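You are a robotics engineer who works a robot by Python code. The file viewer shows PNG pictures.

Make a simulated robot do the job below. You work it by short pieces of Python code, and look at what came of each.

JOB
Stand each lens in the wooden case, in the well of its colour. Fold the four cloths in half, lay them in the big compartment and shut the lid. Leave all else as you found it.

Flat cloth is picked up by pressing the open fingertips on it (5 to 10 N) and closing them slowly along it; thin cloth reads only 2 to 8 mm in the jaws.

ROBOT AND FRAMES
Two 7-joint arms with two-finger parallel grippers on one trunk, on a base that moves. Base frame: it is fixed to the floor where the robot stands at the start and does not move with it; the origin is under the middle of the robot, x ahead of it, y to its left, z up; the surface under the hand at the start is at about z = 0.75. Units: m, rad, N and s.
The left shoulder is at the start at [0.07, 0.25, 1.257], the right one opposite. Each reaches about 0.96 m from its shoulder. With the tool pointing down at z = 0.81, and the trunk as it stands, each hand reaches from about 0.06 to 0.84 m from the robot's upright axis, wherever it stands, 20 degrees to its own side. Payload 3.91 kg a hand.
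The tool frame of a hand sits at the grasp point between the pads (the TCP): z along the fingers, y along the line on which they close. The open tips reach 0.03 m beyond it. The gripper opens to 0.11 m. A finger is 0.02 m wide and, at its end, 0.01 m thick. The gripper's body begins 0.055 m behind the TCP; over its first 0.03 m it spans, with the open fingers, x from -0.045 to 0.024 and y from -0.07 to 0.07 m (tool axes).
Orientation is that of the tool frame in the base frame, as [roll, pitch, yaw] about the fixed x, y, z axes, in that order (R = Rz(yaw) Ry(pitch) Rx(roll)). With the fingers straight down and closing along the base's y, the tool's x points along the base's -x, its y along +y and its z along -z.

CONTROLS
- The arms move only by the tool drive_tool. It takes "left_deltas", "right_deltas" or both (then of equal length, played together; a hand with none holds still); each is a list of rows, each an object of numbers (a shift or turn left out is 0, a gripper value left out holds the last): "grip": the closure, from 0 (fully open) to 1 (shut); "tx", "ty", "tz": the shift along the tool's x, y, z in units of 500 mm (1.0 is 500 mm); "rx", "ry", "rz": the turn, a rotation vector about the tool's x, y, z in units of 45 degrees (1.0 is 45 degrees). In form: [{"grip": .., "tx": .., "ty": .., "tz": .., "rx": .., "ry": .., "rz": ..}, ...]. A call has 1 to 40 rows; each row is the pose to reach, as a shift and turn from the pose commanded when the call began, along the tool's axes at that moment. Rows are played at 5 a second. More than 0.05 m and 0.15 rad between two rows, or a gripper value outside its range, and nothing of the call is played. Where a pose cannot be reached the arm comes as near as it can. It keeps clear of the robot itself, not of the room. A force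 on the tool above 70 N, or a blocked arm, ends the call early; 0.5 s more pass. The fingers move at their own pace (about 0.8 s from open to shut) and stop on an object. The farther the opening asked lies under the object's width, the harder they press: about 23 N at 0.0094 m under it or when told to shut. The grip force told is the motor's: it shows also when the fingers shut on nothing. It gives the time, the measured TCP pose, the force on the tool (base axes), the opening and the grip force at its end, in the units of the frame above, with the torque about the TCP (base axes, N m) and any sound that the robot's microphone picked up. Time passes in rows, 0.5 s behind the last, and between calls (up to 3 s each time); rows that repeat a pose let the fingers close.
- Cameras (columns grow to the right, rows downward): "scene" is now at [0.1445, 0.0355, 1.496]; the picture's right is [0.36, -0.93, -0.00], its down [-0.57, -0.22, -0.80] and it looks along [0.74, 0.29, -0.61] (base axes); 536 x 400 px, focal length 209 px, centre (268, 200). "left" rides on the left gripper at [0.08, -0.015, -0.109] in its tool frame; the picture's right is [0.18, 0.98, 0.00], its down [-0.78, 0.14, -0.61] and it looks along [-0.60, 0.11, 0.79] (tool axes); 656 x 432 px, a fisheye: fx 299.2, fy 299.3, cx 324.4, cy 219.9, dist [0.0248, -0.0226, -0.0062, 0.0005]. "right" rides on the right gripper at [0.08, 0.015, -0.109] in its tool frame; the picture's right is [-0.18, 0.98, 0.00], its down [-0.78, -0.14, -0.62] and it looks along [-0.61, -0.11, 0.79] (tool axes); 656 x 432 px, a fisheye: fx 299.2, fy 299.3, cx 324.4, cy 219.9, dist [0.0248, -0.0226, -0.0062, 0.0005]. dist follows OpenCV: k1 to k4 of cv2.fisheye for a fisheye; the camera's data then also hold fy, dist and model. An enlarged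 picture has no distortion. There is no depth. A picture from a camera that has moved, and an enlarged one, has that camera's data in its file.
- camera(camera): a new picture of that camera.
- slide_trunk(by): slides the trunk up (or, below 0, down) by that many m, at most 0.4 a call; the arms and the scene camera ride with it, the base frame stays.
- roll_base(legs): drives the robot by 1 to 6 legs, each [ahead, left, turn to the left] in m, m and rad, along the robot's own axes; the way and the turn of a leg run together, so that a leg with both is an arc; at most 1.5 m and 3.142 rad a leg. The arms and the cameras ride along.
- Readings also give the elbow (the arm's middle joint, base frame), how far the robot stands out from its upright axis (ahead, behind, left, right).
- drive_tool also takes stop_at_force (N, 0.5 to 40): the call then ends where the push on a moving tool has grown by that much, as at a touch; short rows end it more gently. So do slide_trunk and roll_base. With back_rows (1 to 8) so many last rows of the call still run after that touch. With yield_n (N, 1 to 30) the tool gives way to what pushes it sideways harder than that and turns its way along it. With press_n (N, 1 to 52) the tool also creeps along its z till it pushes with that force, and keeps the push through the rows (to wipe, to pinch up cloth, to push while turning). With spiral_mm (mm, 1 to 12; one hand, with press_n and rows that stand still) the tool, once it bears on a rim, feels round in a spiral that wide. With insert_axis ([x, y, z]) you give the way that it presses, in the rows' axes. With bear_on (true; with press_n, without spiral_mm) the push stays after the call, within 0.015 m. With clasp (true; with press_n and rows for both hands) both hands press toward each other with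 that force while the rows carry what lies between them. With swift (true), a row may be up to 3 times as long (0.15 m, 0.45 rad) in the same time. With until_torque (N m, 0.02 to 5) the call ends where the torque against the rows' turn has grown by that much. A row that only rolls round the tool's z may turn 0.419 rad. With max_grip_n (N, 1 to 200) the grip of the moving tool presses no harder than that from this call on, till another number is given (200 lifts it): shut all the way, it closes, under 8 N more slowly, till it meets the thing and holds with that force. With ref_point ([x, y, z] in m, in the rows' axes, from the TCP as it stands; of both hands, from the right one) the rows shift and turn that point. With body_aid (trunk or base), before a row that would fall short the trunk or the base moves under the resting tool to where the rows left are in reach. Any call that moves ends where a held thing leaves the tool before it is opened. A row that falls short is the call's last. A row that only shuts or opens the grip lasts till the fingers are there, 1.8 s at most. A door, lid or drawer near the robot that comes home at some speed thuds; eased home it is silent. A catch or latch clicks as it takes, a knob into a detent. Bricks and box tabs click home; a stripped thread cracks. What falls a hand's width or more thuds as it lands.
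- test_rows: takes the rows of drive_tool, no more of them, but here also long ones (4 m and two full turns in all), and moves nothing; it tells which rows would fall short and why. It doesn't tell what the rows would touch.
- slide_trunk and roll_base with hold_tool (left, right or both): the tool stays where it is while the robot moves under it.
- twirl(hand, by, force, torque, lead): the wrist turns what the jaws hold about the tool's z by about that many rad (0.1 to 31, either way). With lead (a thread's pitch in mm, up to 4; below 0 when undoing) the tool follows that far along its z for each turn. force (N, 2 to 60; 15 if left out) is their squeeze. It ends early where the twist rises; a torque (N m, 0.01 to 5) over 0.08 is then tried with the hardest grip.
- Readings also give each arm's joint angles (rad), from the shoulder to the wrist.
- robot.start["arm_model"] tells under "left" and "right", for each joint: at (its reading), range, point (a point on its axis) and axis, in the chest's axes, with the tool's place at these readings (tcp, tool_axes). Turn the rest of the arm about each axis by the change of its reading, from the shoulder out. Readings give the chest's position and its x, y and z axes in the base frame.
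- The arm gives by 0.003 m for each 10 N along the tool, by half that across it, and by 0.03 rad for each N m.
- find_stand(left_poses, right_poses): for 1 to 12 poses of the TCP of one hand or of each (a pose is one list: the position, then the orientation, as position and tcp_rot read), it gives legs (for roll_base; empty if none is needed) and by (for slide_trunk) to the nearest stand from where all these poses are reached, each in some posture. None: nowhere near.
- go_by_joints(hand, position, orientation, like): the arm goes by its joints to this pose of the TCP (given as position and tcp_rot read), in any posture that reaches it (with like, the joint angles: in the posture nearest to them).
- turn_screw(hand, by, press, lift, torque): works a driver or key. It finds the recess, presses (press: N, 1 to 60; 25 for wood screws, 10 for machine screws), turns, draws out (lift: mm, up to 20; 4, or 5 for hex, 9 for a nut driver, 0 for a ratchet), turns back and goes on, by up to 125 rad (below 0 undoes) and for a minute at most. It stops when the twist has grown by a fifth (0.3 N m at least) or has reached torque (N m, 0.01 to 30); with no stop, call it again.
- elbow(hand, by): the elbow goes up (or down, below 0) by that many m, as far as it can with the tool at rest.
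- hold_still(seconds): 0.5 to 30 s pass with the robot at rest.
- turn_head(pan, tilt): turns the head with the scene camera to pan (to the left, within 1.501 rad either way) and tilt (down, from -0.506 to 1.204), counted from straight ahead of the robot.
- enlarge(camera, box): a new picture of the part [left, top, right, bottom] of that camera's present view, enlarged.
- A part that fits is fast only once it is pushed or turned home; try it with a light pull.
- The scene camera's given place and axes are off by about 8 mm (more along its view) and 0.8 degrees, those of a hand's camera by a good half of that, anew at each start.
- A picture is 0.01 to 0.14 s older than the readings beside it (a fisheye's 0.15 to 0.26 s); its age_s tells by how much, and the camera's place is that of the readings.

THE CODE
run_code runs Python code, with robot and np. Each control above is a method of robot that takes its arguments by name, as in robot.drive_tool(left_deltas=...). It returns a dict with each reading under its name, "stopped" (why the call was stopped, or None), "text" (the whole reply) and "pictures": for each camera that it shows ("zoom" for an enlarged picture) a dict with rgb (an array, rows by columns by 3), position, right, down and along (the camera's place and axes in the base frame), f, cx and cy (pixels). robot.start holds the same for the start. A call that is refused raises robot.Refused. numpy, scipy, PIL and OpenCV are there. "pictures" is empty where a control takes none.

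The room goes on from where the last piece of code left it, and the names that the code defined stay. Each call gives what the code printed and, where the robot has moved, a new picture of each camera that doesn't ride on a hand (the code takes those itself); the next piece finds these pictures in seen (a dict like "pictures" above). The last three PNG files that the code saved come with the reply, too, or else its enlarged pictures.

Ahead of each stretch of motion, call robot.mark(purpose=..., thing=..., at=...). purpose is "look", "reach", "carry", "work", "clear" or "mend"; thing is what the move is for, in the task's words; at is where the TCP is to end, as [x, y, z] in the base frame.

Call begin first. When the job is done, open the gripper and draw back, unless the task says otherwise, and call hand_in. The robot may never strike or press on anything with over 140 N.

Request:
begin()

```text
The code runs in /workdir/runs/start0.
time_s: 0.0
left_position: [0.5577, 0.412, 1.1507]
left_tcp_rot: [-3.131, 0.002, 3.138]
left_wrist_force: [0.0, 0.0, 0.0]
left_moment: [0.0, 0.0, 0.0]
left_finger_gap: 0.11
left_finger_force: 0.1
left_joint angles: [1.719, 1.166, -1.534, 1.778, 1.67, -1.717, 0.62]
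left_elbow: [0.2441, 0.6099, 1.2842]
right_position: [0.4874, -0.1145, 1.1843]
right_tcp_rot: [-3.138, 0.0, -3.14]
right_wrist_force: [0.0, 0.0, 0.0]
right_moment: [0.0, 0.0, 0.0]
right_finger_gap: 0.11
right_finger_force: 0.1
right_joint angles: [1.798, 0.639, -1.506, 2.004, -1.326, 1.676, -1.761]
right_elbow: [0.394, -0.4728, 1.3329]
trunk travel left (down, up): [-0.692, 0.248]
robot x, y, heading: [-0.0021, -0.002, 0.0]
stands out: [0.61, 0.29, 0.68, 0.54]
chest position: [0.0046, 0.0011, 1.2571]
chest axes: [[1.0, 0.0, -0.0037], [-0.0001, 1.0, -0.0009], [0.0037, 0.0009, 1.0]]
head pan, tilt: [0.367, 0.648]
at 0 s; pictures: scene
```

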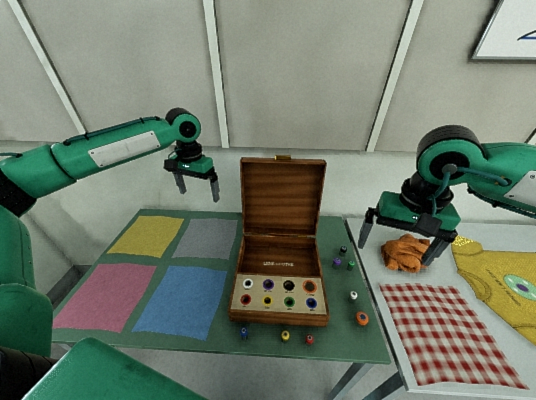

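```python
import numpy as np, cv2
from PIL import Image
print(robot.start.keys())
p=robot.start['pictures']['scene']
print({k:v for k,v in p.items() if k!='rgb'})
print(robot.start['arm_model'])
a=robot.enlarge(camera='scene',box=[215,225,385,355])
print(a['text'])
b=robot.enlarge(camera='scene',box=[45,195,255,350])
c=robot.enlarge(camera='scene',box=[215,145,365,260])
```

```text
dict_keys(['stopped', 'text', 'time_s', 'left_position', 'left_tcp_rot', 'left_wrist_force', 'left_moment', 'left_finger_gap', 'left_finger_force', 'left_joint angles', 'left_elbow', 'right_position', 'right_tcp_rot', 'right_wrist_force', 'right_moment', 'right_finger_gap', 'right_finger_force', 'right_joint angles', 'right_elbow', 'trunk travel left (down, up)', 'robot x, y, heading', 'stands out', 'chest position', 'chest axes', 'head pan, tilt', 'pictures', 'arm_model'])
{'position': array([0.1445, 0.0355, 1.496 ]), 'right': array([ 3.586e-01, -9.335e-01, -5.000e-04]), 'down': array([-0.5658, -0.217 , -0.7955]), 'along': array([ 0.7425,  0.2855, -0.606 ]), 'f': 208.8, 'cx': 268.0, 'cy': 200.0, 'age_s': 0.034}
{'left': {'at': [1.71863, 1.16501, -1.53449, 1.77901, 1.66976, -1.71723, 0.62046], 'range': [[-1.15192, 2.96706], [-0.40143, 2.56563], [-2.56563, 2.56563], [0.03491, 2.51327], [-2.86234, 2.86234], [-2.00713, 2.00713], [-3.00197, 3.00197]], 'point': [[0.0653, 0.1732, 0.0007], [0.0653, 0.2488, 0.0008], [0.1122, 0.3591, 0.0081], [0.2395, 0.6084, 0.0285], [0.3458, 0.5566, 0.0491], [0.5476, 0.4117, 0.0888], [0.5481, 0.4112, 0.0338]], 'axis': [[0.0, -1.0, -0.0009], [-0.151, -0.0009, 0.9885], [-0.3902, -0.9188, -0.0605], [0.1838, -0.0134, -0.9829], [-0.8021, 0.576, -0.1578], [-0.5836, -0.8121, 0.0024], [-0.0084, 0.0089, 0.9999]], 'slides': [False, False, False, False, False, False, False], 'tcp':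 [0.5492, 0.41, -0.1012], 'tool_axes': [[-1.0, 0.0027, -0.0084], [0.0028, 1.0, -0.0089], [0.0084, -0.0089, -0.9999]]}, 'right': {'at': [1.79699, 0.63914, -1.50674, 2.00277, -1.32575, 1.67604, -1.76191], 'range': [[-1.15192, 2.96706], [-0.40143, 2.56563], [-2.56563, 2.56563], [0.03491, 2.51327], [-2.86234, 2.86234], [-2.00713, 2.00713], [-3.00197, 3.00197]], 'point': [[0.0653, -0.1756, 0.0004], [0.0653, -0.2512, 0.0003], [0.1591, -0.3228, 0.0222], [0.3892, -0.4738, 0.0772], [0.4302, -0.3623, 0.0945], [0.477, -0.1165, 0.1207], [0.4774, -0.1166, 0.0657]], 'axis': [[0.0, -1.0, -0.0009], [0.2278, 0.0009, -0.9737], [0.7815, -0.5967, 0.1823], [-0.2645, -0.0522, 0.963], [0.1859, 0.977, 0.1041], [-0.9822, 0.1877, -0.0078], [0.0074, -0.0024, -1.0]], 'slides': [False, False, False, False, False, False, False], 'tcp': [0.4784, -0.1169, -0.0693], 'tool_axes': [[-1.0, -0.0023, -0.0074], [-0.0022, 1.0, -0.0024], [0.0074, -0.0024, -1.0]]}}
3.08 times; it has an f, cx and cy of its own
at 0 s; pictures: 002_zoom.png, 003_zoom.png, 004_zoom.png
```

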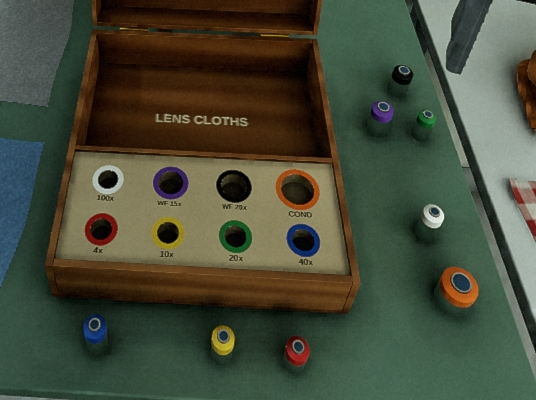

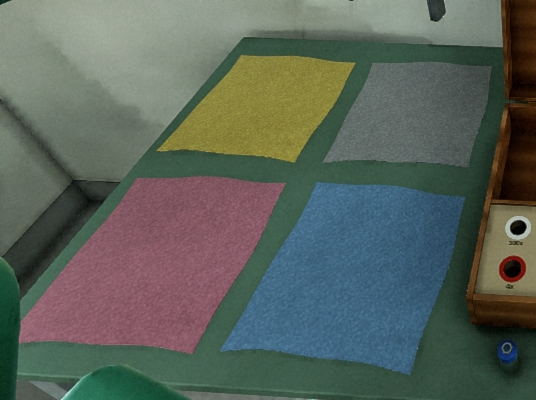

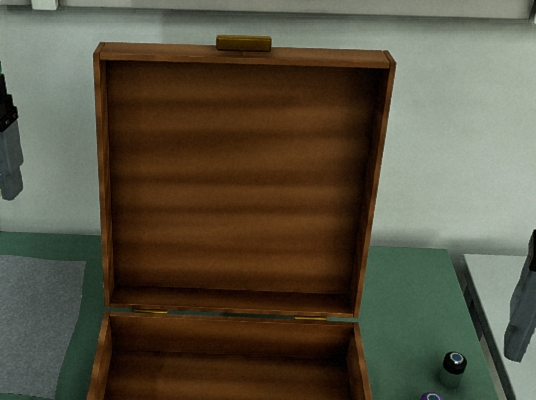

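```python
from scipy.spatial.transform import Rotation as Rot
def save(pic,name,scale=1):
    im=Image.fromarray(np.asarray(pic['rgb']).astype(np.uint8))
    if scale!=1: im=im.resize((int(im.width*scale),int(im.height*scale)),Image.LANCZOS)
    im.save(name)
def ray(pic,u,v):
    if pic.get('model') is not None and 'dist' in pic and pic['dist'] is not None:
        K=np.array([[pic['f'],0,pic['cx']],[0,pic.get('fy',pic['f']),pic['cy']],[0,0,1.]])
        xy=cv2.fisheye.undistortPoints(np.array([[[u,v]]],float),K,np.array(pic['dist'],float)).ravel()
        x,y=xy
    else:
        x=(u-pic['cx'])/pic['f'];y=(v-pic['cy'])/pic.get('fy',pic['f'])
    d=np.array(pic['along'])+x*np.array(pic['right'])+y*np.array(pic['down'])
    return np.array(pic['position']),d/np.linalg.norm(d)
def hit(pic,u,v,z):
    o,d=ray(pic,u,v); return o+d*(z-o[2])/d[2]
def proj(pic,P):
    q=np.array(P)-np.array(pic['position'])
    c=np.array([q@pic['right'],q@pic['down'],q@pic['along']])
    if pic.get('model') is not None and pic.get('dist') is not None:
        K=np.array([[pic['f'],0,pic['cx']],[0,pic.get('fy',pic['f']),pic['cy']],[0,0,1.]])
        return cv2.fisheye.distortPoints(np.array([[c[:2]/c[2]]]),K,np.array(pic['dist'],float)).ravel()
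    return np.array([pic['cx']+pic['f']*c[0]/c[2],pic['cy']+pic.get('fy',pic['f'])*c[1]/c[2]])
def tri(obs):
    A=np.zeros((3,3));b=np.zeros(3)
    for pic,u,v in obs:
        o,d=ray(pic,u,v);M=np.eye(3)-np.outer(d,d);A+=M;b+=M@o
    P=np.linalg.solve(A,b)
    return P,[np.round(proj(pic,P)-[u,v],1) for pic,u,v in obs]
np.set_printoptions(precision=4,suppress=True)
L0=robot.camera(camera='left')['pictures']['left'];R0=robot.camera(camera='right')['pictures']['right']
S0=robot.camera(camera='scene')['pictures']['scene']
for q in (L0,R0): print({k:v for k,v in q.items() if k!='rgb'})
save(L0,'L0.png',1.5);save(R0,'R0.png',1.5);save(S0,'S0.png',2)
za=a['pictures']['zoom'];zb=b['pictures']['zoom'];zc=c['pictures']['zoom']
```

```text
{'position': array([0.4763, 0.3992, 1.2602]), 'right': array([-0.1759,  0.9843, -0.0125]), 'down': array([0.7751, 0.1464, 0.6146]), 'along': array([ 0.6068,  0.0985, -0.7888]), 'f': 299.2, 'cx': 324.4, 'cy': 219.9, 'fy': 299.3, 'dist': array([ 0.0248, -0.0226, -0.0062,  0.0005]), 'model': 'fisheye', 'age_s': 0.179}
{'position': array([ 0.4066, -0.0993,  1.2923]), 'right': array([ 0.1753,  0.9845, -0.0056]), 'down': array([ 0.7759, -0.1346,  0.6163]), 'along': array([ 0.606 , -0.1123, -0.7875]), 'f': 299.2, 'cx': 324.4, 'cy': 219.9, 'fy': 299.3, 'dist': array([ 0.0248, -0.0226, -0.0062,  0.0005]), 'model': 'fisheye', 'age_s': 0.237}
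at 0 s; pictures: L0.png, R0.png, S0.png
```

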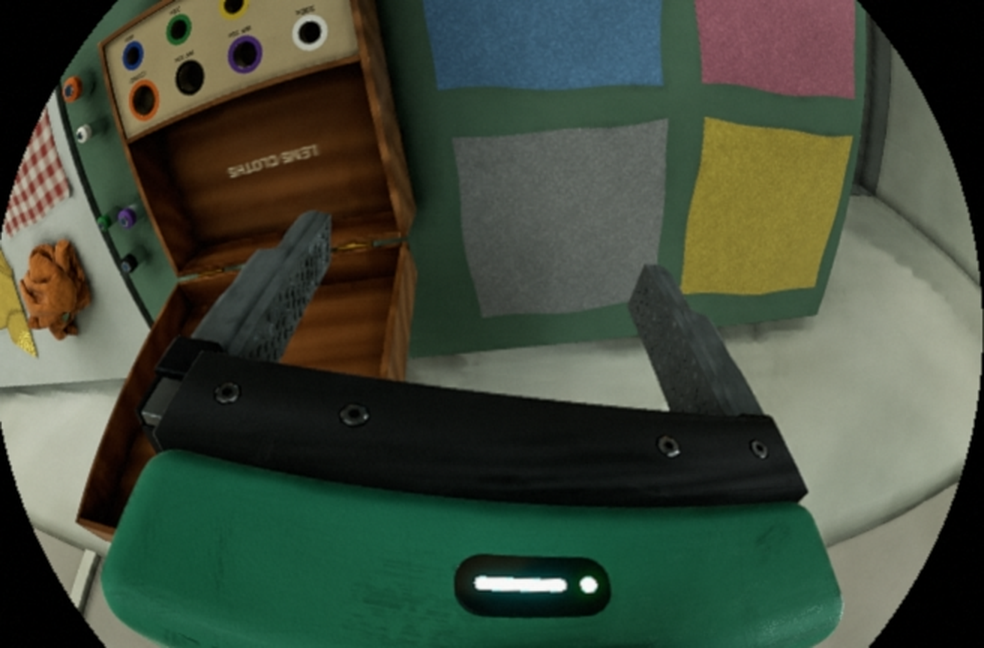

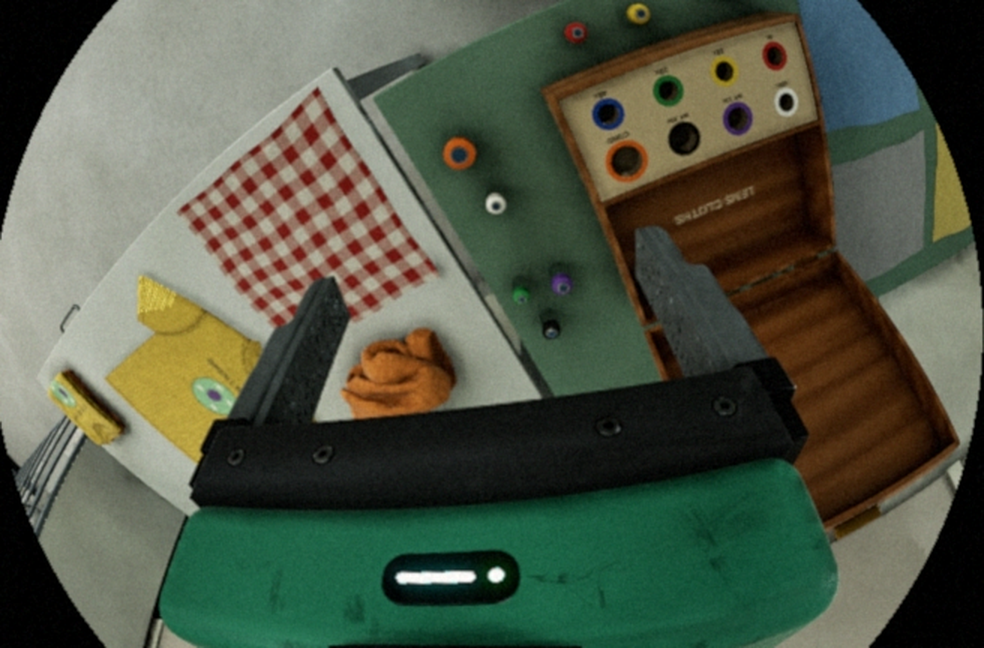

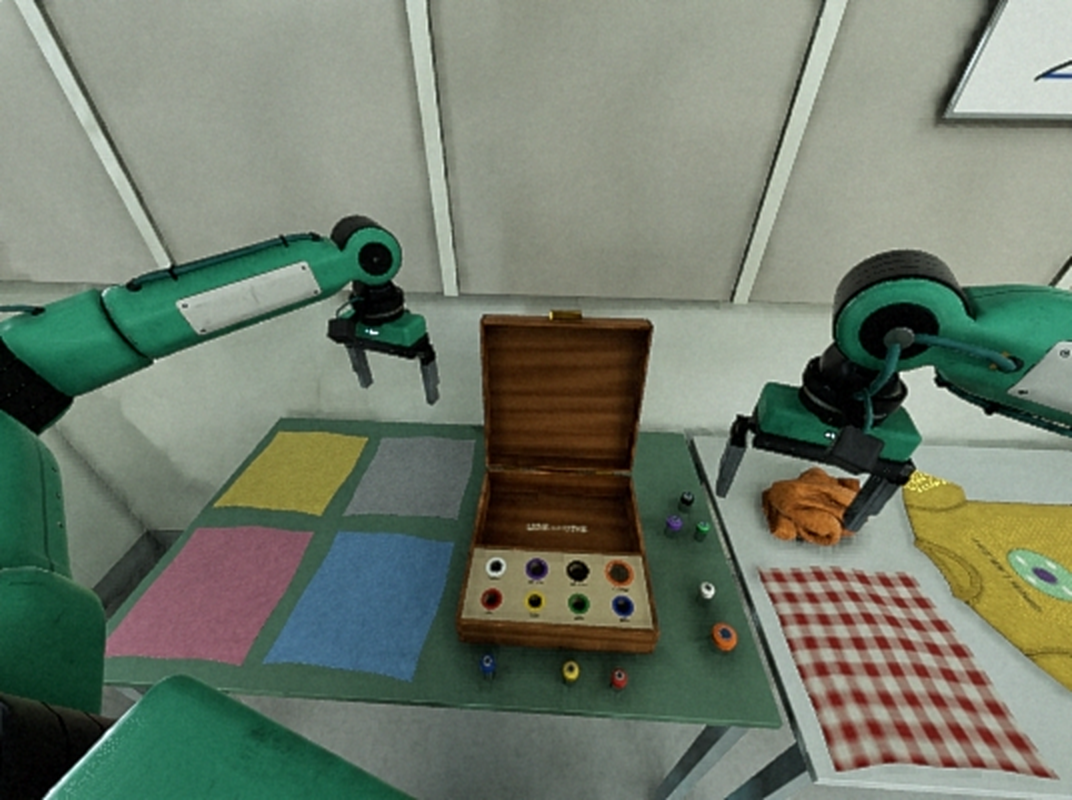

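```python
def zoom(cam,box,name=None,scale=1):
    z=robot.enlarge(camera=cam,box=box)['pictures']['zoom']
    if name: save(z,name,scale)
    return z
zR1=zoom('right',[350,0,560,150],'a.png',1.5)
zR2=zoom('right',[270,80,450,240],'b.png',1.5)
zL1=zoom('left',[30,0,270,160],'c.png',1.5)
print({k:v for k,v in zR1.items() if k!='rgb'}, zR1['rgb'].shape, zR2['rgb'].shape)
```

```text
{'position': array([ 0.4066, -0.0993,  1.2923]), 'right': array([ 0.1753,  0.9845, -0.0056]), 'down': array([ 0.7759, -0.1346,  0.6163]), 'along': array([ 0.606 , -0.1123, -0.7875]), 'f': 499.2, 'cx': -43.7, 'cy': 713.6, 'age_s': 0.237} (656, 656, 3) (656, 656, 3)
at 0 s; pictures: a.png, b.png, c.png
```

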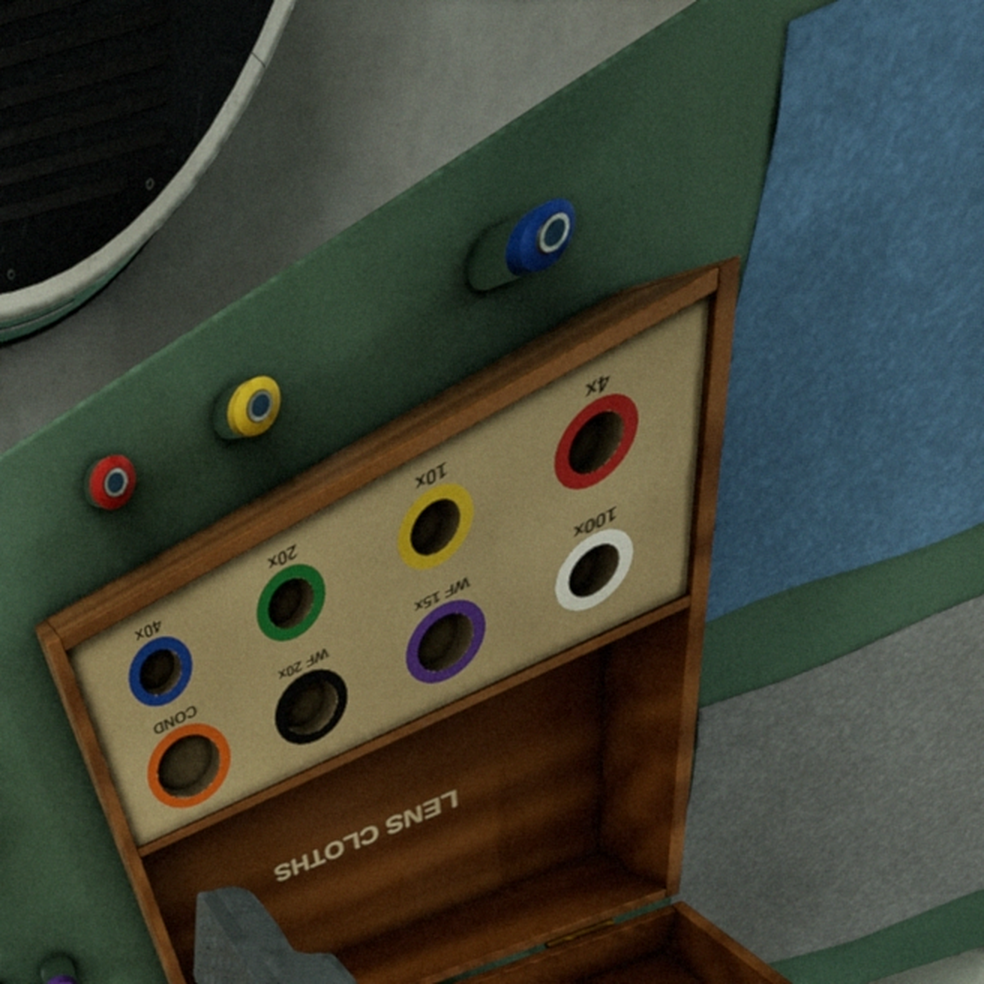

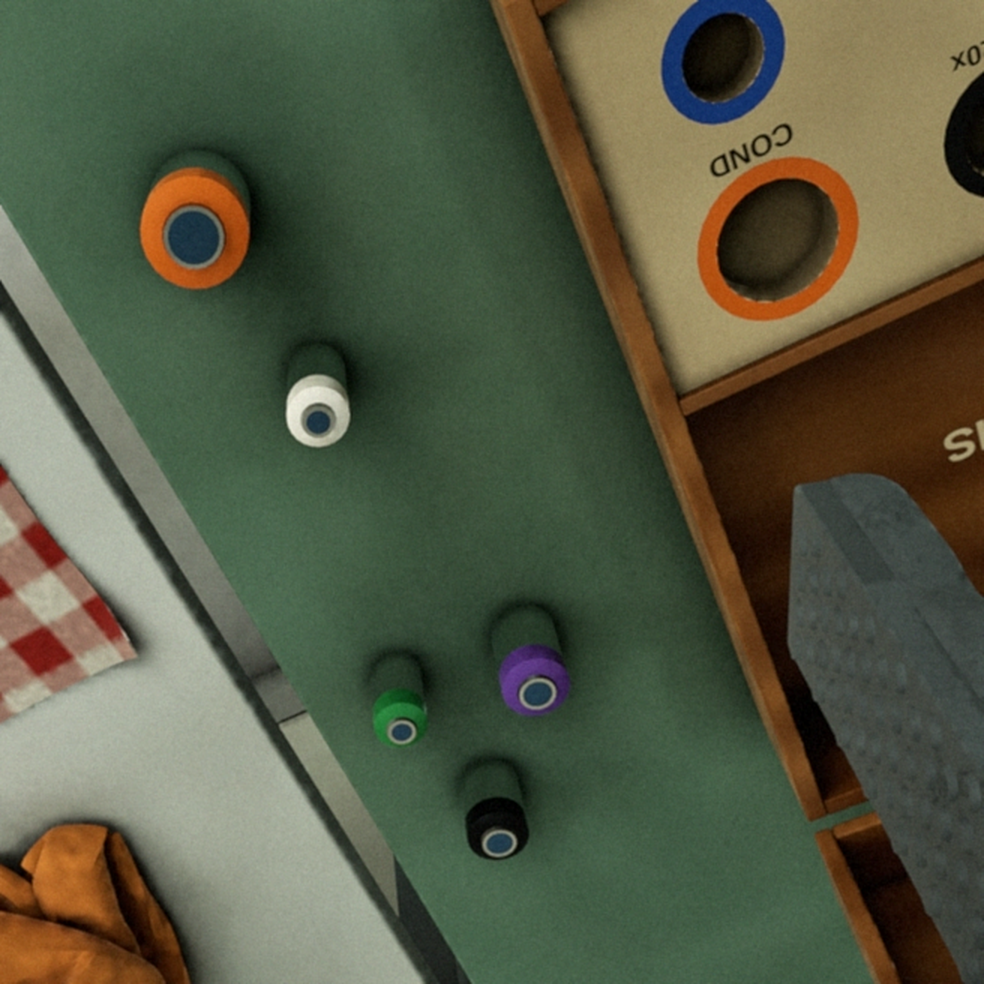

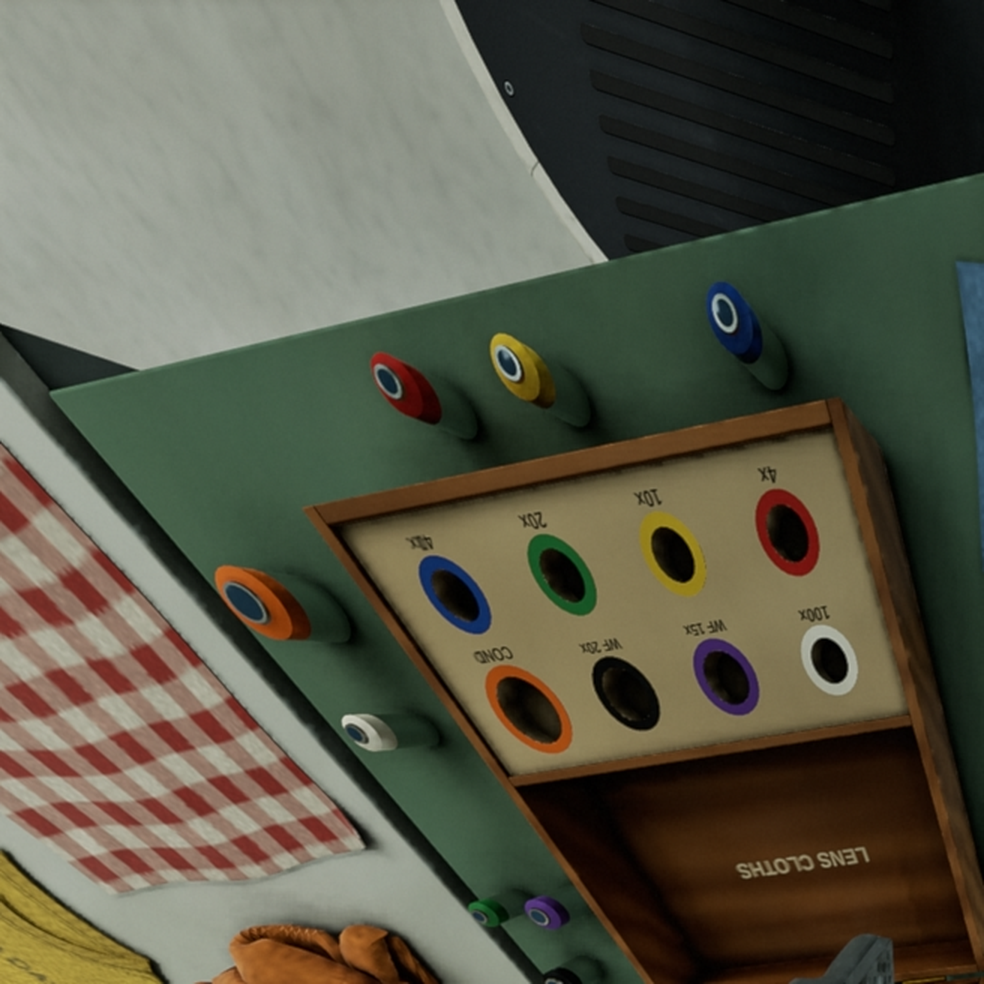

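```python
k=1/1.5
def px(u,v): return ((u+.5)*k-.5,(v+.5)*k-.5)
W={'red':[(za,101,229),(zR1,*px(596,441)),(zL1,*px(787,532))],
'yellow':[(za,167,233),(zR1,*px(436,526)),(zL1,*px(673,554))],
'green':[(za,235,236),(zR1,*px(291,602)),(zL1,*px(561,574))],
'blue':[(za,303,240),(zR1,*px(160,671)),(zL1,*px(455,594))],
'white':[(za,108,180),(zR1,*px(594,570)),(zL1,*px(829,660))],
'purple':[(za,170,183),(zR1,*px(445,641)),(zL1,*px(726,677))],
'black':[(za,234,186),(zR1,*px(311,706)),(zL1,*px(626,693))],
'orange':[(za,297,189),(zR1,*px(189,765)),(zL1,*px(528,709))]}
Ls={'red':[(za,298,347),(zR1,*px(115,482)),(zL1,*px(388,380))],
'yellow':[(za,223,336),(zR1,*px(259,404)),(zL1,*px(508,364))],
'blue':[(za,95,324),(zR1,*px(554,232)),(zL1,*px(724,313))],
'orange':[(za,460,282),(zR2,*px(194,237)),(zL1,*px(246,603))],
'white':[(za,434,212),(zR2,*px(318,421)),(zL1,*px(356,732))],
'green':[(za,428,114),(zR2,*px(401,732)),(zL1,*px(479,913))],
'purple':[(za,383,107),(zR2,*px(538,693)),(zL1,*px(539,914))],
'black':[(za,404,70),(zR2,*px(499,843))]}
for D in (W,Ls):
  for n,o in D.items():
    P,e=tri(o); print(n,P,e, tri(o[1:])[0] if len(o)>2 else '')
for nm,pts in dict(blue=[(317,183),(464,197),(411,373),(221,349)],pink=[(137,178),(285,183),(193,353),(20,341)],gray=[(372,63),(491,66),(469,166),(323,162)],yel=[(241,56),(355,63),(296,162),(158,150)]).items():
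    print(nm,[hit(zb,u,v,0.75)[:2] for u,v in pts])
```

```text
red [0.44   0.2163 0.8296] [array([9.1, 2.2]), array([ 15.4, -11.5]), array([5.5, 6.4])] [0.4408 0.2104 0.8271]
yellow [0.461  0.1486 0.8319] [array([10.4,  1.6]), array([ 13.6, -10.2]), array([6.7, 5.3])] [0.4621 0.1418 0.8297]
green [0.4818 0.0806 0.8353] [array([11.1,  1.7]), array([12.4, -8.4]), array([7.1, 4.6])] [0.4829 0.0731 0.833 ]
blue [0.5023 0.0137 0.8376] [array([11.9,  1.3]), array([11.4, -7.3]), array([7.2, 3.6])] [0.5037 0.0055 0.8354]
white [0.495  0.2336 0.8284] [array([9.1, 1.2]), array([13. , -9.2]), array([5. , 3.7])] [0.4965 0.2276 0.8265]
purple [0.5156 0.1655 0.8309] [array([10.3,  1.3]), array([12.5, -7.7]), array([5.8, 2.9])] [0.5172 0.1584 0.8286]
black [0.5361 0.0976 0.8339] [array([10.5,  1.2]), array([11.2, -6.4]), array([5.8, 2.4])] [0.5377 0.0901 0.8316]
orange [0.556  0.0308 0.8377] [array([11.6,  0.8]), array([10.9, -5.4]), array([6.1, 1.4])] [0.558  0.0224 0.8353]
red [ 0.4161 -0.0026  0.8063] [array([12.2,  1.8]), array([ 11.5, -11.1]), array([9.2, 8.2])] [ 0.4168 -0.0102  0.804 ]
yellow [0.3986 0.0669 0.8068] [array([11.4,  2.4]), array([ 13.2, -11.6]), array([8.5, 8.3])] [0.3991 0.0597 0.8043]
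blue [0.3625 0.1876 0.808 ] [array([8.9, 2.8]), array([ 16.7, -15.8]), array([ 6.4, 11.1])] [0.3626 0.1822 0.8054]
orange [ 0.5305 -0.1442  0.8167] [array([13.9, -0.4]), array([ 19.3, -11. ]), array([6. , 0.7])] [ 0.5329 -0.1543  0.8135]
white [ 0.595  -0.1151  0.8218] [array([13.1, -0.7]), array([18.8, -9.3]), array([ 5.2, -0.2])] [ 0.5982 -0.1252  0.8187]
green [ 0.7283 -0.1027  0.8189] [array([12.1, -0.5]), array([18.1, -6.2]), array([ 3.7, -1.2])] [ 0.7337 -0.1138  0.8144]
purple [ 0.7193 -0.0488  0.8188] [array([11.8, -0.7]), array([18. , -6.5]), array([ 4.2, -1.2])] [ 0.7243 -0.059   0.8152]
black [ 0.906  -0.0736  0.6854] [array([0.7, 2. ]), array([2.5, 3.1])] 
blue [array([0.4881, 0.6093]), array([0.5513, 0.3718]), array([0.312 , 0.3082]), array([0.2483, 0.5485])]
pink [array([0.3894, 0.8933]), array([0.4693, 0.6581]), array([0.2323, 0.5777]), array([0.1629, 0.7969])]
gray [array([0.7599, 0.7087]), array([0.8399, 0.4749]), array([0.6065, 0.394 ]), array([0.5249, 0.6293])]
yel [array([0.6794, 0.9792]), array([0.7473, 0.7415]), array([0.5085, 0.6721]), array([0.4426, 0.9142])]
at 0 s; pictures: none, as the robot has not moved
```

```python
zs1=zoom('scene',[225,265,335,335],'a.png',2)
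zs2=zoom('scene',[310,235,400,345],'b.png',2)
zs3=zoom('scene',[225,305,325,360],'c.png',2)
print(zs1['f'],zs1['rgb'].shape)
```

```text
1017.5 (400, 536, 3)
at 0 s; pictures: a.png, b.png, c.png
```

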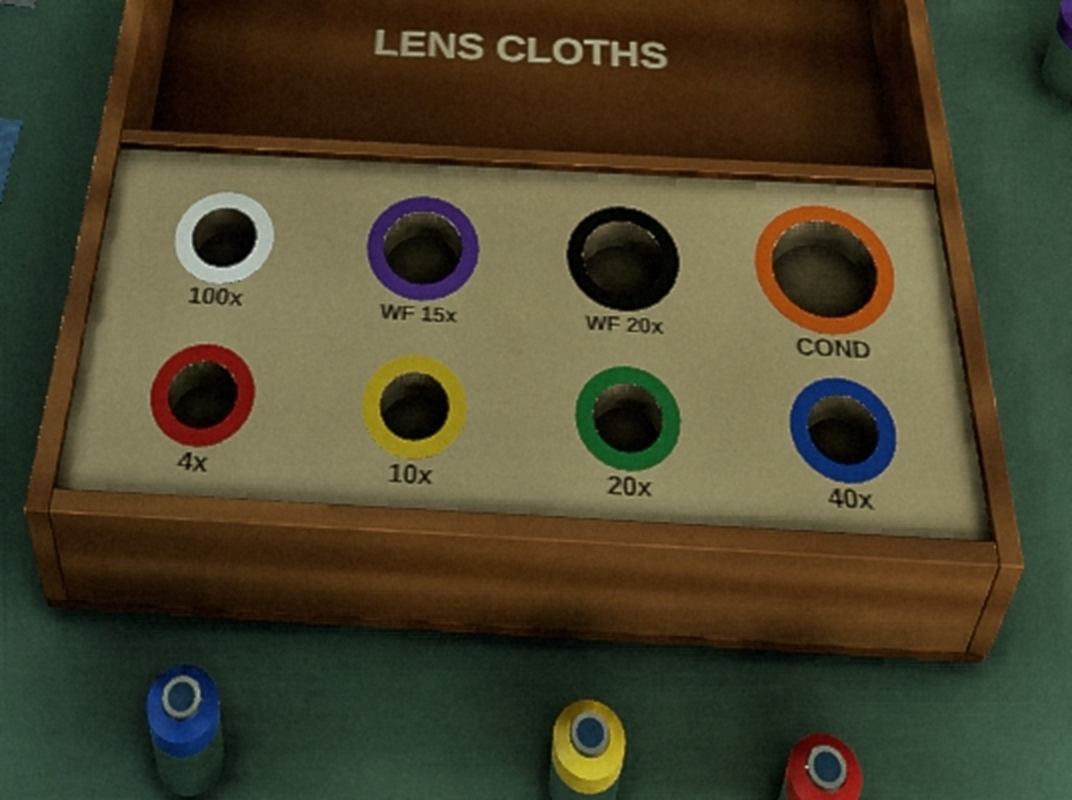

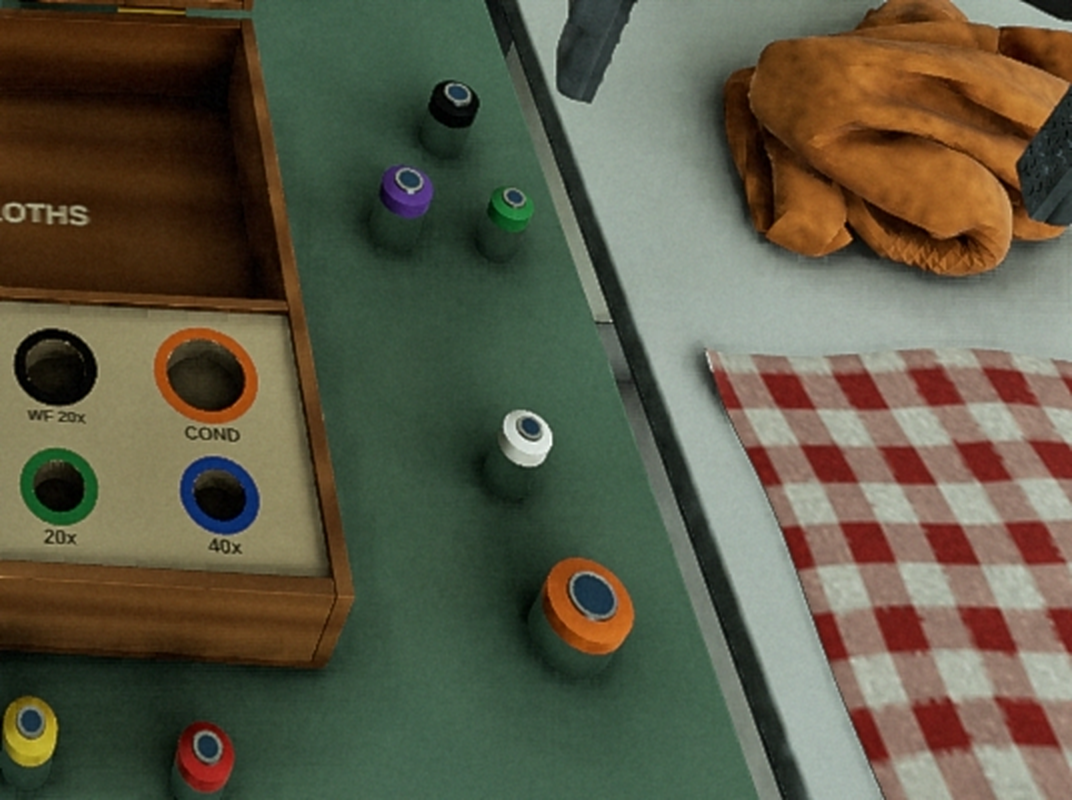

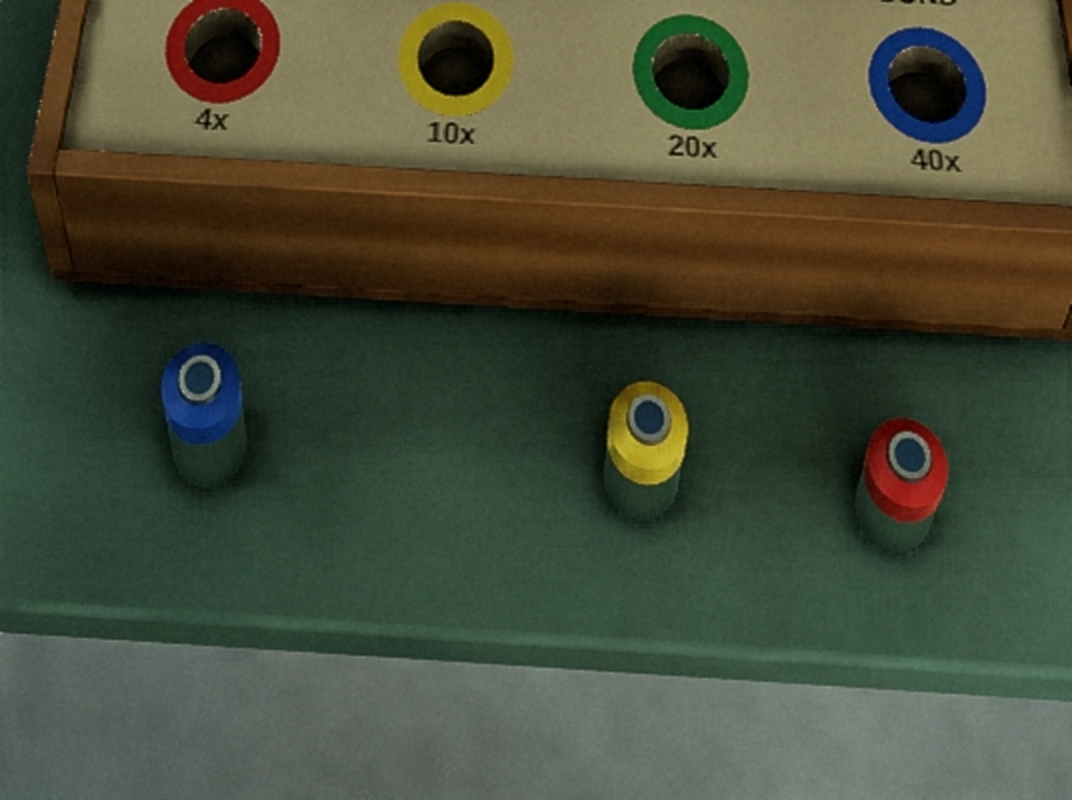

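```python
from scipy import ndimage as ndi
from scipy.optimize import least_squares
def projN(pic,P):
    P=np.asarray(P,float);sh=P.shape[:-1]
    q=P.reshape(-1,3)-np.array(pic['position'])
    x=q@pic['right'];y=q@pic['down'];z=q@pic['along']
    if pic.get('model') is not None:
        r=np.hypot(x,y);th=np.arctan2(r,z);d=pic['dist']
        td=th*(1+d[0]*th**2+d[1]*th**4+d[2]*th**6+d[3]*th**8)
        a=x/np.maximum(r,1e-9)*td;b=y/np.maximum(r,1e-9)*td
    else: a=x/z;b=y/z
    return np.stack([pic['cx']+pic['f']*a,pic['cy']+pic.get('fy',pic['f'])*b],-1).reshape(*sh,2)
def samp(pic,P,sig=0.7):
    uv=projN(pic,P);im=np.asarray(pic['rgb']).astype(np.float32)
    if sig: im=cv2.GaussianBlur(im,(0,0),sig)
    return np.stack([ndi.map_coordinates(im[...,c],[uv[...,1],uv[...,0]],order=1,cval=0) for c in range(3)],-1)
def circ(pic,P,r0,win=0.002,it=3):
    P=np.array(P,float);r=r0
    an=np.linspace(0,2*np.pi,72,endpoint=False);D=np.stack([np.cos(an),np.sin(an),0*an],-1)
    for i in range(it):
        rr=np.linspace(r-win,r+win,41)
        I=samp(pic,P+D[:,None,:]*rr[None,:,None])
        G=np.linalg.norm(np.gradient(I,axis=1),axis=-1);G=ndi.gaussian_filter1d(G,1.5,axis=1)
        j=G.argmax(1)
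        w=np.where((G>0.6*G.max(1,keepdims=True))&(abs(np.arange(41)[None]-j[:,None])<8),G-0.6*G.max(1,keepdims=True),0)
        re=(w*rr).sum(1)/np.maximum(w.sum(1),1e-9)
        pts=D[:,:2]*re[:,None]
        s=least_squares(lambda x:np.linalg.norm(pts-x[:2],axis=1)-x[2],[0,0,r],loss='cauchy',f_scale=0.0002)
        P[:2]+=s.x[:2];r=s.x[2];win=max(win*0.7,0.001)
    return P,r,np.median(abs(s.fun))
def ortho(pic,c,z,half=(0.2,0.2),res=0.0005,yaw=0.3):
    # up = depth direction, right = -left
    e1=np.array([np.cos(yaw),np.sin(yaw),0]);e2=np.array([-np.sin(yaw),np.cos(yaw),0])
    a=np.arange(half[0],-half[0],-res);b=np.arange(half[1],-half[1],-res)
    P=np.array([c[0],c[1],z])+a[:,None,None]*e1+b[None,:,None]*e2
    return np.clip(samp(pic,P,0),0,255).astype(np.uint8)
WR={'red':.0185,'yellow':.0185,'green':.0185,'blue':.0185,'white':.0185,'purple':.021,'black':.021,'orange':.025}
for n,o in W.items():
    for pic,u,v in o:
        P,r,e=circ(pic,hit(pic,u,v,0.83),WR[n],0.003)
        P2,r2,e2=circ(pic,P,r-0.0065,0.002)
        print(n,P,round(r,4),round(e,5),'inner',round(r2,4),round(e2,5),(P2-P)[:2])
```

```text
red [0.439  0.2266 0.83  ] 0.0172 0.0001 inner 0.0111 0.00015 [-0.0003 -0.0002]
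red [0.4454 0.2075 0.83  ] 0.0172 5e-05 inner 0.0113 0.00012 [-0.     -0.0001]
red [0.4374 0.2124 0.83  ] 0.0178 6e-05 inner 0.0116 0.00013 [-0.0001  0.    ]
yellow [0.4605 0.1594 0.83  ] 0.017 0.00011 inner 0.0113 0.00012 [0.0002 0.    ]
yellow [0.4663 0.1406 0.83  ] 0.0172 8e-05 inner 0.0113 7e-05 [0.     0.0001]
yellow [0.4588 0.1424 0.83  ] 0.0179 0.0001 inner 0.0118 0.00012 [ 0.     -0.0001]
green [0.4822 0.0923 0.83  ] 0.0172 7e-05 inner 0.0112 0.00016 [-0.0001 -0.0001]
green [0.4872 0.0735 0.83  ] 0.0172 6e-05 inner 0.0114 0.00016 [0.0001 0.0001]
green [0.4804 0.072  0.83  ] 0.018 0.00012 inner 0.0118 0.00012 [ 0. -0.]
blue [0.5037 0.0254 0.83  ] 0.0172 9e-05 inner 0.0111 0.00019 [-0.0002 -0.    ]
blue [0.5082 0.0064 0.83  ] 0.0172 6e-05 inner 0.0112 0.00015 [-0.0001 -0.0002]
blue [0.502  0.0011 0.83  ] 0.0181 0.00012 inner 0.0118 0.0002 [-0.     -0.0001]
white [0.4929 0.2442 0.83  ] 0.0175 0.00012 inner 0.0112 0.00013 [0.     0.0001]
white [0.4995 0.2245 0.83  ] 0.0174 9e-05 inner 0.0112 0.00013 [-0.  0.]
white [0.4932 0.2296 0.83  ] 0.018 9e-05 inner 0.0116 0.0001 [ 0.0001 -0.    ]
purple [0.5144 0.1771 0.83  ] 0.0197 0.00012 inner 0.0136 0.00019 [-0.0001 -0.0003]
purple [0.5204 0.1575 0.83  ] 0.0197 8e-05 inner 0.0135 0.00019 [-0.0002 -0.0003]
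purple [0.5148 0.1598 0.83  ] 0.0204 9e-05 inner 0.0142 0.00013 [-0. -0.]
black [0.536  0.1099 0.83  ] 0.0195 0.00011 inner 0.0144 0.00029 [-0.0002  0.0001]
black [0.5414 0.0904 0.83  ] 0.0195 6e-05 inner 0.013 0.00043 [0.0011 0.0015]
black [0.5364 0.0894 0.83  ] 0.0203 0.0001 inner 0.0147 0.00033 [-0.     -0.0002]
orange [0.5574 0.043  0.83  ] 0.024 9e-05 inner 0.0181 0.00015 [ 0.0001 -0.    ]
orange [0.5623 0.0232 0.83  ] 0.024 9e-05 inner 0.018 0.00018 [-0.0001  0.    ]
orange [0.5582 0.0188 0.83  ] 0.0252 0.00016 inner 0.019 0.00015 [ 0.     -0.0002]
at 0 s; pictures: none, as the robot has not moved
```

```python
OBS=[]  # (cam, poseid, pic, name, u, v, sigma_px)
def addobs(cam,pid,pic,name,P,s=0.7):
    u,v=projN(pic,P);OBS.append((cam,pid,pic,name,u,v,s))
def camof(pic):
    p=pic['position']
    return 'scene' if p[2]>1.4 else ('left' if p[1]>0.2 else 'right')
X0={}
for n,o in W.items():
    for pic,u,v in o:
        P=hit(pic,u,v,0.83)
        if pic is za: pic=zs1
        P,r,e=circ(pic,P,WR[n]-0.001,0.003)
        addobs(camof(pic),camof(pic)+'0',pic,'W'+n,P)
    X0['W'+n]=P
GR={'red':.0042,'yellow':.0042,'green':.0042,'blue':.0042,'white':.0042,'purple':.0055,'black':.0055,'orange':.009}
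for n,o in Ls.items():
    for pic,u,v in o:
        P=hit(pic,u,v,0.81)
        if pic is za: pic=zs3 if n in('red','yellow','blue') else zs2
        P1,r,e=circ(pic,P,GR[n],0.0012)
        print(n,camof(pic),P1,round(r,4),round(e,5),(P1-P)[:2])
        addobs(camof(pic),camof(pic)+'0',pic,'L'+n,P1)
    X0['L'+n]=P1
```

```text
red scene [0.4126 0.0087 0.81  ] 0.0041 5e-05 [0.0006 0.0001]
red right [ 0.4211 -0.0119  0.81  ] 0.0039 6e-05 [0.     0.0001]
red left [ 0.4136 -0.0047  0.81  ] 0.0041 0.00012 [ 0.0004 -0.0006]
yellow scene [0.396  0.0774 0.81  ] 0.0041 5e-05 [ 0.0005 -0.    ]
yellow right [0.4039 0.0576 0.81  ] 0.004 6e-05 [0.0005 0.0006]
yellow left [0.3954 0.0639 0.81  ] 0.0041 8e-05 [-0.0004 -0.0005]
blue scene [0.3606 0.1971 0.81  ] 0.0041 4e-05 [-0.0004  0.0008]
blue right [0.3682 0.1782 0.81  ] 0.004 6e-05 [0.     0.0001]
blue left [0.3583 0.185  0.81  ] 0.0041 9e-05 [-0.0001  0.0001]
orange scene [ 0.5284 -0.1333  0.81  ] 0.0089 0.0003 [-0.0004 -0.0005]
orange right [ 0.5357 -0.1553  0.81  ] 0.0082 4e-05 [ 0.0001 -0.0003]
orange left [ 0.5318 -0.1591  0.81  ] 0.0085 0.00022 [ 0.0001 -0.0012]
white scene [ 0.5968 -0.1042  0.81  ] 0.0059 0.00022 [-0.0001  0.0001]
white right [ 0.6034 -0.126   0.81  ] 0.0042 8e-05 [ 0.0004 -0.0002]
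white left [ 0.6    -0.1347  0.81  ] 0.0064 0.00021 [0.0006 0.0002]
green scene [ 0.7301 -0.0901  0.81  ] 0.0036 0.00016 [0.0004 0.0002]
green right [ 0.737  -0.1139  0.81  ] 0.004 6e-05 [0.     0.0001]
green left [ 0.7376 -0.1203  0.81  ] 0.0048 0.00037 [ 0.0015 -0.0015]
purple scene [ 0.7214 -0.0362  0.81  ] 0.0052 0.00012 [ 0.0013 -0.0003]
purple right [ 0.7281 -0.0589  0.81  ] 0.0056 5e-05 [ 0.0003 -0.0003]
purple left [ 0.728 -0.065  0.81 ] 0.007 0.00049 [ 0.0009 -0.0007]
black scene [ 0.7926 -0.0554  0.81  ] 0.0049 0.00024 [0.0004 0.0003]
black right [ 0.8007 -0.0801  0.81  ] 0.0054 7e-05 [0.0001 0.    ]
at 0 s; pictures: none, as the robot has not moved
```

```python
WN=['red','yellow','green','blue','white','purple','black','orange']
CAL={c:np.zeros(6) for c in('scene','left','right')};PE={}
def corr(pic,cam,pid=None,cal=None,pe=None):
    cal=CAL[cam] if cal is None else cal
    if pe is None: pe=PE.get(pid,np.zeros(6))
    R=np.stack([pic['right'],pic['down'],pic['along']],1).astype(float)
    U,_,Vt=np.linalg.svd(R);R=U@Vt
    q=dict(pic);q['position']=np.array(pic['position'])+R@cal[:3]+pe[:3]
    R2=Rot.from_rotvec(pe[3:]).as_matrix()@R@Rot.from_rotvec(cal[3:]).as_matrix()
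    q['right'],q['down'],q['along']=R2.T
    return q
def wellpos(g):
    e1=np.array([np.cos(g[3]),np.sin(g[3]),0]);e2=np.array([-np.sin(g[3]),np.cos(g[3]),0])
    return {'W'+n:g[:3]+e1*g[5]*(i//4-0.5)+e2*g[4]*(1.5-i%4) for i,n in enumerate(WN)}
G=np.array([0.5,0.12,0.83,0.3,0.071,0.057]);PT={};EXTRA=[]
def BA(verbose=True,st=0.0012,sr=0.002):
    global G
    names=sorted({o[3] for o in OBS if o[3][0]!='W'});pids=sorted({o[1] for o in OBS});cams=['scene','left','right']
    x0=np.concatenate([G]+[CAL[c] for c in cams]+[PE.get(p,np.zeros(6)) for p in pids]+[PT.get(n,X0[n]) for n in names])
    def un(x):
        g=x[:6];cal={c:x[6+6*i:12+6*i] for i,c in enumerate(cams)};o=24
        pe={p:x[o+6*i:o+6*i+6] for i,p in enumerate(pids)};o+=6*len(pids)
        pt={n:x[o+3*i:o+3*i+3] for i,n in enumerate(names)};pt.update(wellpos(g))
        return g,cal,pe,pt
    def f(x,raw=False):
        g,cal,pe,pt=un(x);r=[];cache={}
        for cam,pid,pic,n,u,v,s in OBS:
            if id(pic) not in cache: cache[id(pic)]=corr(pic,cam,cal=cal[cam],pe=pe[pid])
            r.append((projN(cache[id(pic)],pt[n])-[u,v])/s)
        if raw: return np.array(r)
        r=np.concatenate(r); r=np.sign(r)*np.sqrt(2*4*(np.sqrt(1+(r/2)**2)-1)); r=[r]
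        r.append(cal['scene']/[.005,.005,.01,.009,.009,.009])
        for c in('left','right'): r.append(cal[c]/[.003,.003,.005,.006,.006,.006])
        for p in pids: r.append(pe[p]/([st]*3+[sr]*3))
        for e in EXTRA: r.append(np.atleast_1d(e(g,cal,pe,pt)))
        return np.concatenate(r)
    s=least_squares(f,x0,x_scale=0.001)
    G,cal,pe,pt=un(s.x);CAL.update(cal);PE.update(pe);PT.update(pt)
    if verbose:
        print('cost',s.cost,'G',G)
        for c in cams: print(c,CAL[c])
        for p in pids: print(p,PE[p])
        for n in pt: print(n,pt[n])
        r=f(s.x,True)
        for o,e in zip(OBS,r):
            if abs(e).max()>2: print('res',o[1],o[3],e)
BA()
```

```text
cost 9.844811297694573 G [0.5018 0.1247 0.8254 0.3036 0.0719 0.0578]
scene [-0.0001 -0.0035 -0.0105 -0.0012  0.0131 -0.0004]
left [-0.001  -0.0014  0.0066 -0.0028  0.0115  0.0045]
right [ 0.0008  0.0002 -0.0037  0.0036  0.0058  0.0016]
left0 [ 0.0001 -0.0002 -0.0004  0.0013 -0.0001  0.0004]
right0 [-0.0001  0.0002  0.0002  0.0007  0.0003  0.0003]
scene0 [-0.      0.      0.0002 -0.0004 -0.0001 -0.0005]
Lblack [ 0.8083 -0.0738  0.7988]
Lblue [0.363  0.1905 0.8019]
Lgreen [ 0.7407 -0.1085  0.8018]
Lorange [ 0.5367 -0.1521  0.7965]
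Lpurple [ 0.7304 -0.0526  0.8038]
Lred [ 0.418  -0.0035  0.7936]
Lwhite [ 0.6038 -0.1213  0.8028]
Lyellow [0.3999 0.0678 0.7974]
Wred [0.442  0.2189 0.8254]
Wyellow [0.4635 0.1503 0.8254]
Wgreen [0.485  0.0817 0.8254]
Wblue [0.5065 0.0131 0.8254]
Wwhite [0.4972 0.2362 0.8254]
Wpurple [0.5187 0.1676 0.8254]
Wblack [0.5402 0.099  0.8254]
Worange [0.5617 0.0304 0.8254]
at 0 s; pictures: none, as the robot has not moved
```

```python
YAW=G[3];E1=np.array([np.cos(YAW),np.sin(YAW),0]);E2=np.array([-np.sin(YAW),np.cos(YAW),0]);EZ=np.array([0,0,1.])
def T(P): P=np.array(P);return np.array([P@E1,P@E2,P[2]])
def B(u,v,z): return u*E1+v*E2+z*EZ
cs=lambda p:corr(p,'scene','scene0');cl=lambda p:corr(p,'left','left0');cr=lambda p:corr(p,'right','right0')
def p2(u,v): return ((u+.5)/2-.5,(v+.5)/2-.5)
def show(n,o):
    P,e=tri(o);print(n,T(P),e)
show('rim FL',[(cs(zs1),*p2(25,510)),(cr(zR1),*px(739,257)),(cl(zL1),*px(840,398))])
show('rim FR',[(cs(zs1),*p2(1023,567)),(cr(zR1),*px(37,627)),(cl(zL1),*px(304,508))])
show('rim BL',[(cs(zc),107,315),(cr(zR1),*px(679,890))])
show('rim BR',[(cs(zc),358,322),(cr(zR2),*px(812,821))])
show('div L',[(cs(zs1),*p2(124,131)),(cr(zR1),*px(690,607)),(cl(zL1),*px(912,724))])
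show('div R',[(cs(zs1),*p2(932,173)),(cr(zR1),*px(143,856)),(cl(zL1),*px(516,786))])
show('blue corner',[(cs(zb),411,373),(cr(zR1),*px(789,21)),(cl(zL1),*px(956,262))])
show('table corner',[(cs(S0),*p2(781,725)),(cr(R0),*px(373,97)),(cl(zL1),*px(50,391))])
show('gray1',[(cs(zb),372,63),(cl(L0),*px(643,297))])
show('gray2',[(cs(zb),491,66),(cl(L0),*px(482,318))])
show('gray3',[(cs(zb),469,166),(cl(L0),*px(453,138))])
show('gray4',[(cs(zb),323,162),(cl(L0),*px(668,119))])
show('lid TR',[(cs(zc),396,64),(cl(L0),*px(78,521))])
show('lid TL',[(cs(zc),94,52),(cr(R0),*px(958,443))])
show('text L',[(cs(zs1),*p2(376,54)),(cr(zR1),*px(456,790)),(cl(zL1),*px(868,847))])
for n in PT: print(n,T(PT[n]))
o1=ortho(cs(S0),B(0.65,0.25,0),0.75,(0.4,0.6),0.001,YAW)
Image.fromarray(o1).save('a.png')
```

```text
rim FL [0.4451 0.1284 0.828 ] [array([-0.2, -0.4]), array([-0.2, -0.5]), array([-0.1,  0.2])]
rim FR [ 0.4414 -0.1915  0.8268] [array([1.9, 7.3]), array([3.5, 8. ]), array([-3.4, -5. ])]
rim BL [0.7622 0.1227 0.8356] [array([ 0. , -1.8]), array([-1.2, -2. ])]
rim BR [ 0.771  -0.1892  0.8308] [array([-0. , -0.2]), array([-0.2, -0.4])]
div L [0.5848 0.1203 0.8285] [array([-0.9, -1.2]), array([-1., -1.]), array([-0.3,  0.4])]
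div R [ 0.5845 -0.1815  0.8286] [array([-1.3, -1.2]), array([-1.1,  0.2]), array([-0.3, -0.6])]
blue corner [0.3855 0.1926 0.7549] [array([-0.4,  0.5]), array([-0.3,  1.7]), array([-0.5, -0.3])]
table corner [ 0.3603 -0.3663  0.7542] [array([ 0.3, -0. ]), array([0.3, 0.2]), array([-0.1, -1.1])]
gray1 [0.9    0.4045 0.7938] [array([ 4.3, -2. ]), array([ 3.5, -2.8])]
gray2 [0.9401 0.1862 0.7571] [array([ 0.4, -0.5]), array([ 0.3, -0.5])]
gray3 [0.6933 0.184  0.7539] [array([-0.7,  0.5]), array([-0.6,  0.6])]
gray4 [0.6881 0.4315 0.7537] [array([ 0.2, -0. ]), array([ 0.2, -0. ])]
lid TR [ 0.8379 -0.1903  1.152 ] [array([-0. , -0.4]), array([-0. , -0.3])]
lid TL [0.8405 0.1284 1.1522] [array([-0.3,  0.7]), array([0. , 0.5])]
text L [0.6703 0.0321 0.7628] [array([-1.6, -0.4]), array([-1. , -0.4]), array([-0.6,  0.4])]
Lblack [ 0.7492 -0.3121  0.7988]
Lblue [0.4033 0.0733 0.8019]
Lgreen [ 0.6744 -0.325   0.8018]
Lorange [ 0.4666 -0.3056  0.7965]
Lpurple [ 0.6812 -0.2685  0.8038]
Lred [ 0.3979 -0.1283  0.7936]
Lwhite [ 0.5399 -0.2962  0.8028]
Lyellow [ 0.4019 -0.0548  0.7974]
Wred [0.4873 0.0768 0.8254]
Wyellow [0.4873 0.0049 0.8254]
Wgreen [ 0.4873 -0.067   0.8254]
Wblue [ 0.4873 -0.1389  0.8254]
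Wwhite [0.5451 0.0768 0.8254]
Wpurple [0.5451 0.0049 0.8254]
Wblack [ 0.5451 -0.067   0.8254]
Worange [ 0.5451 -0.1389  0.8254]
at 0 s; pictures: a.png
```

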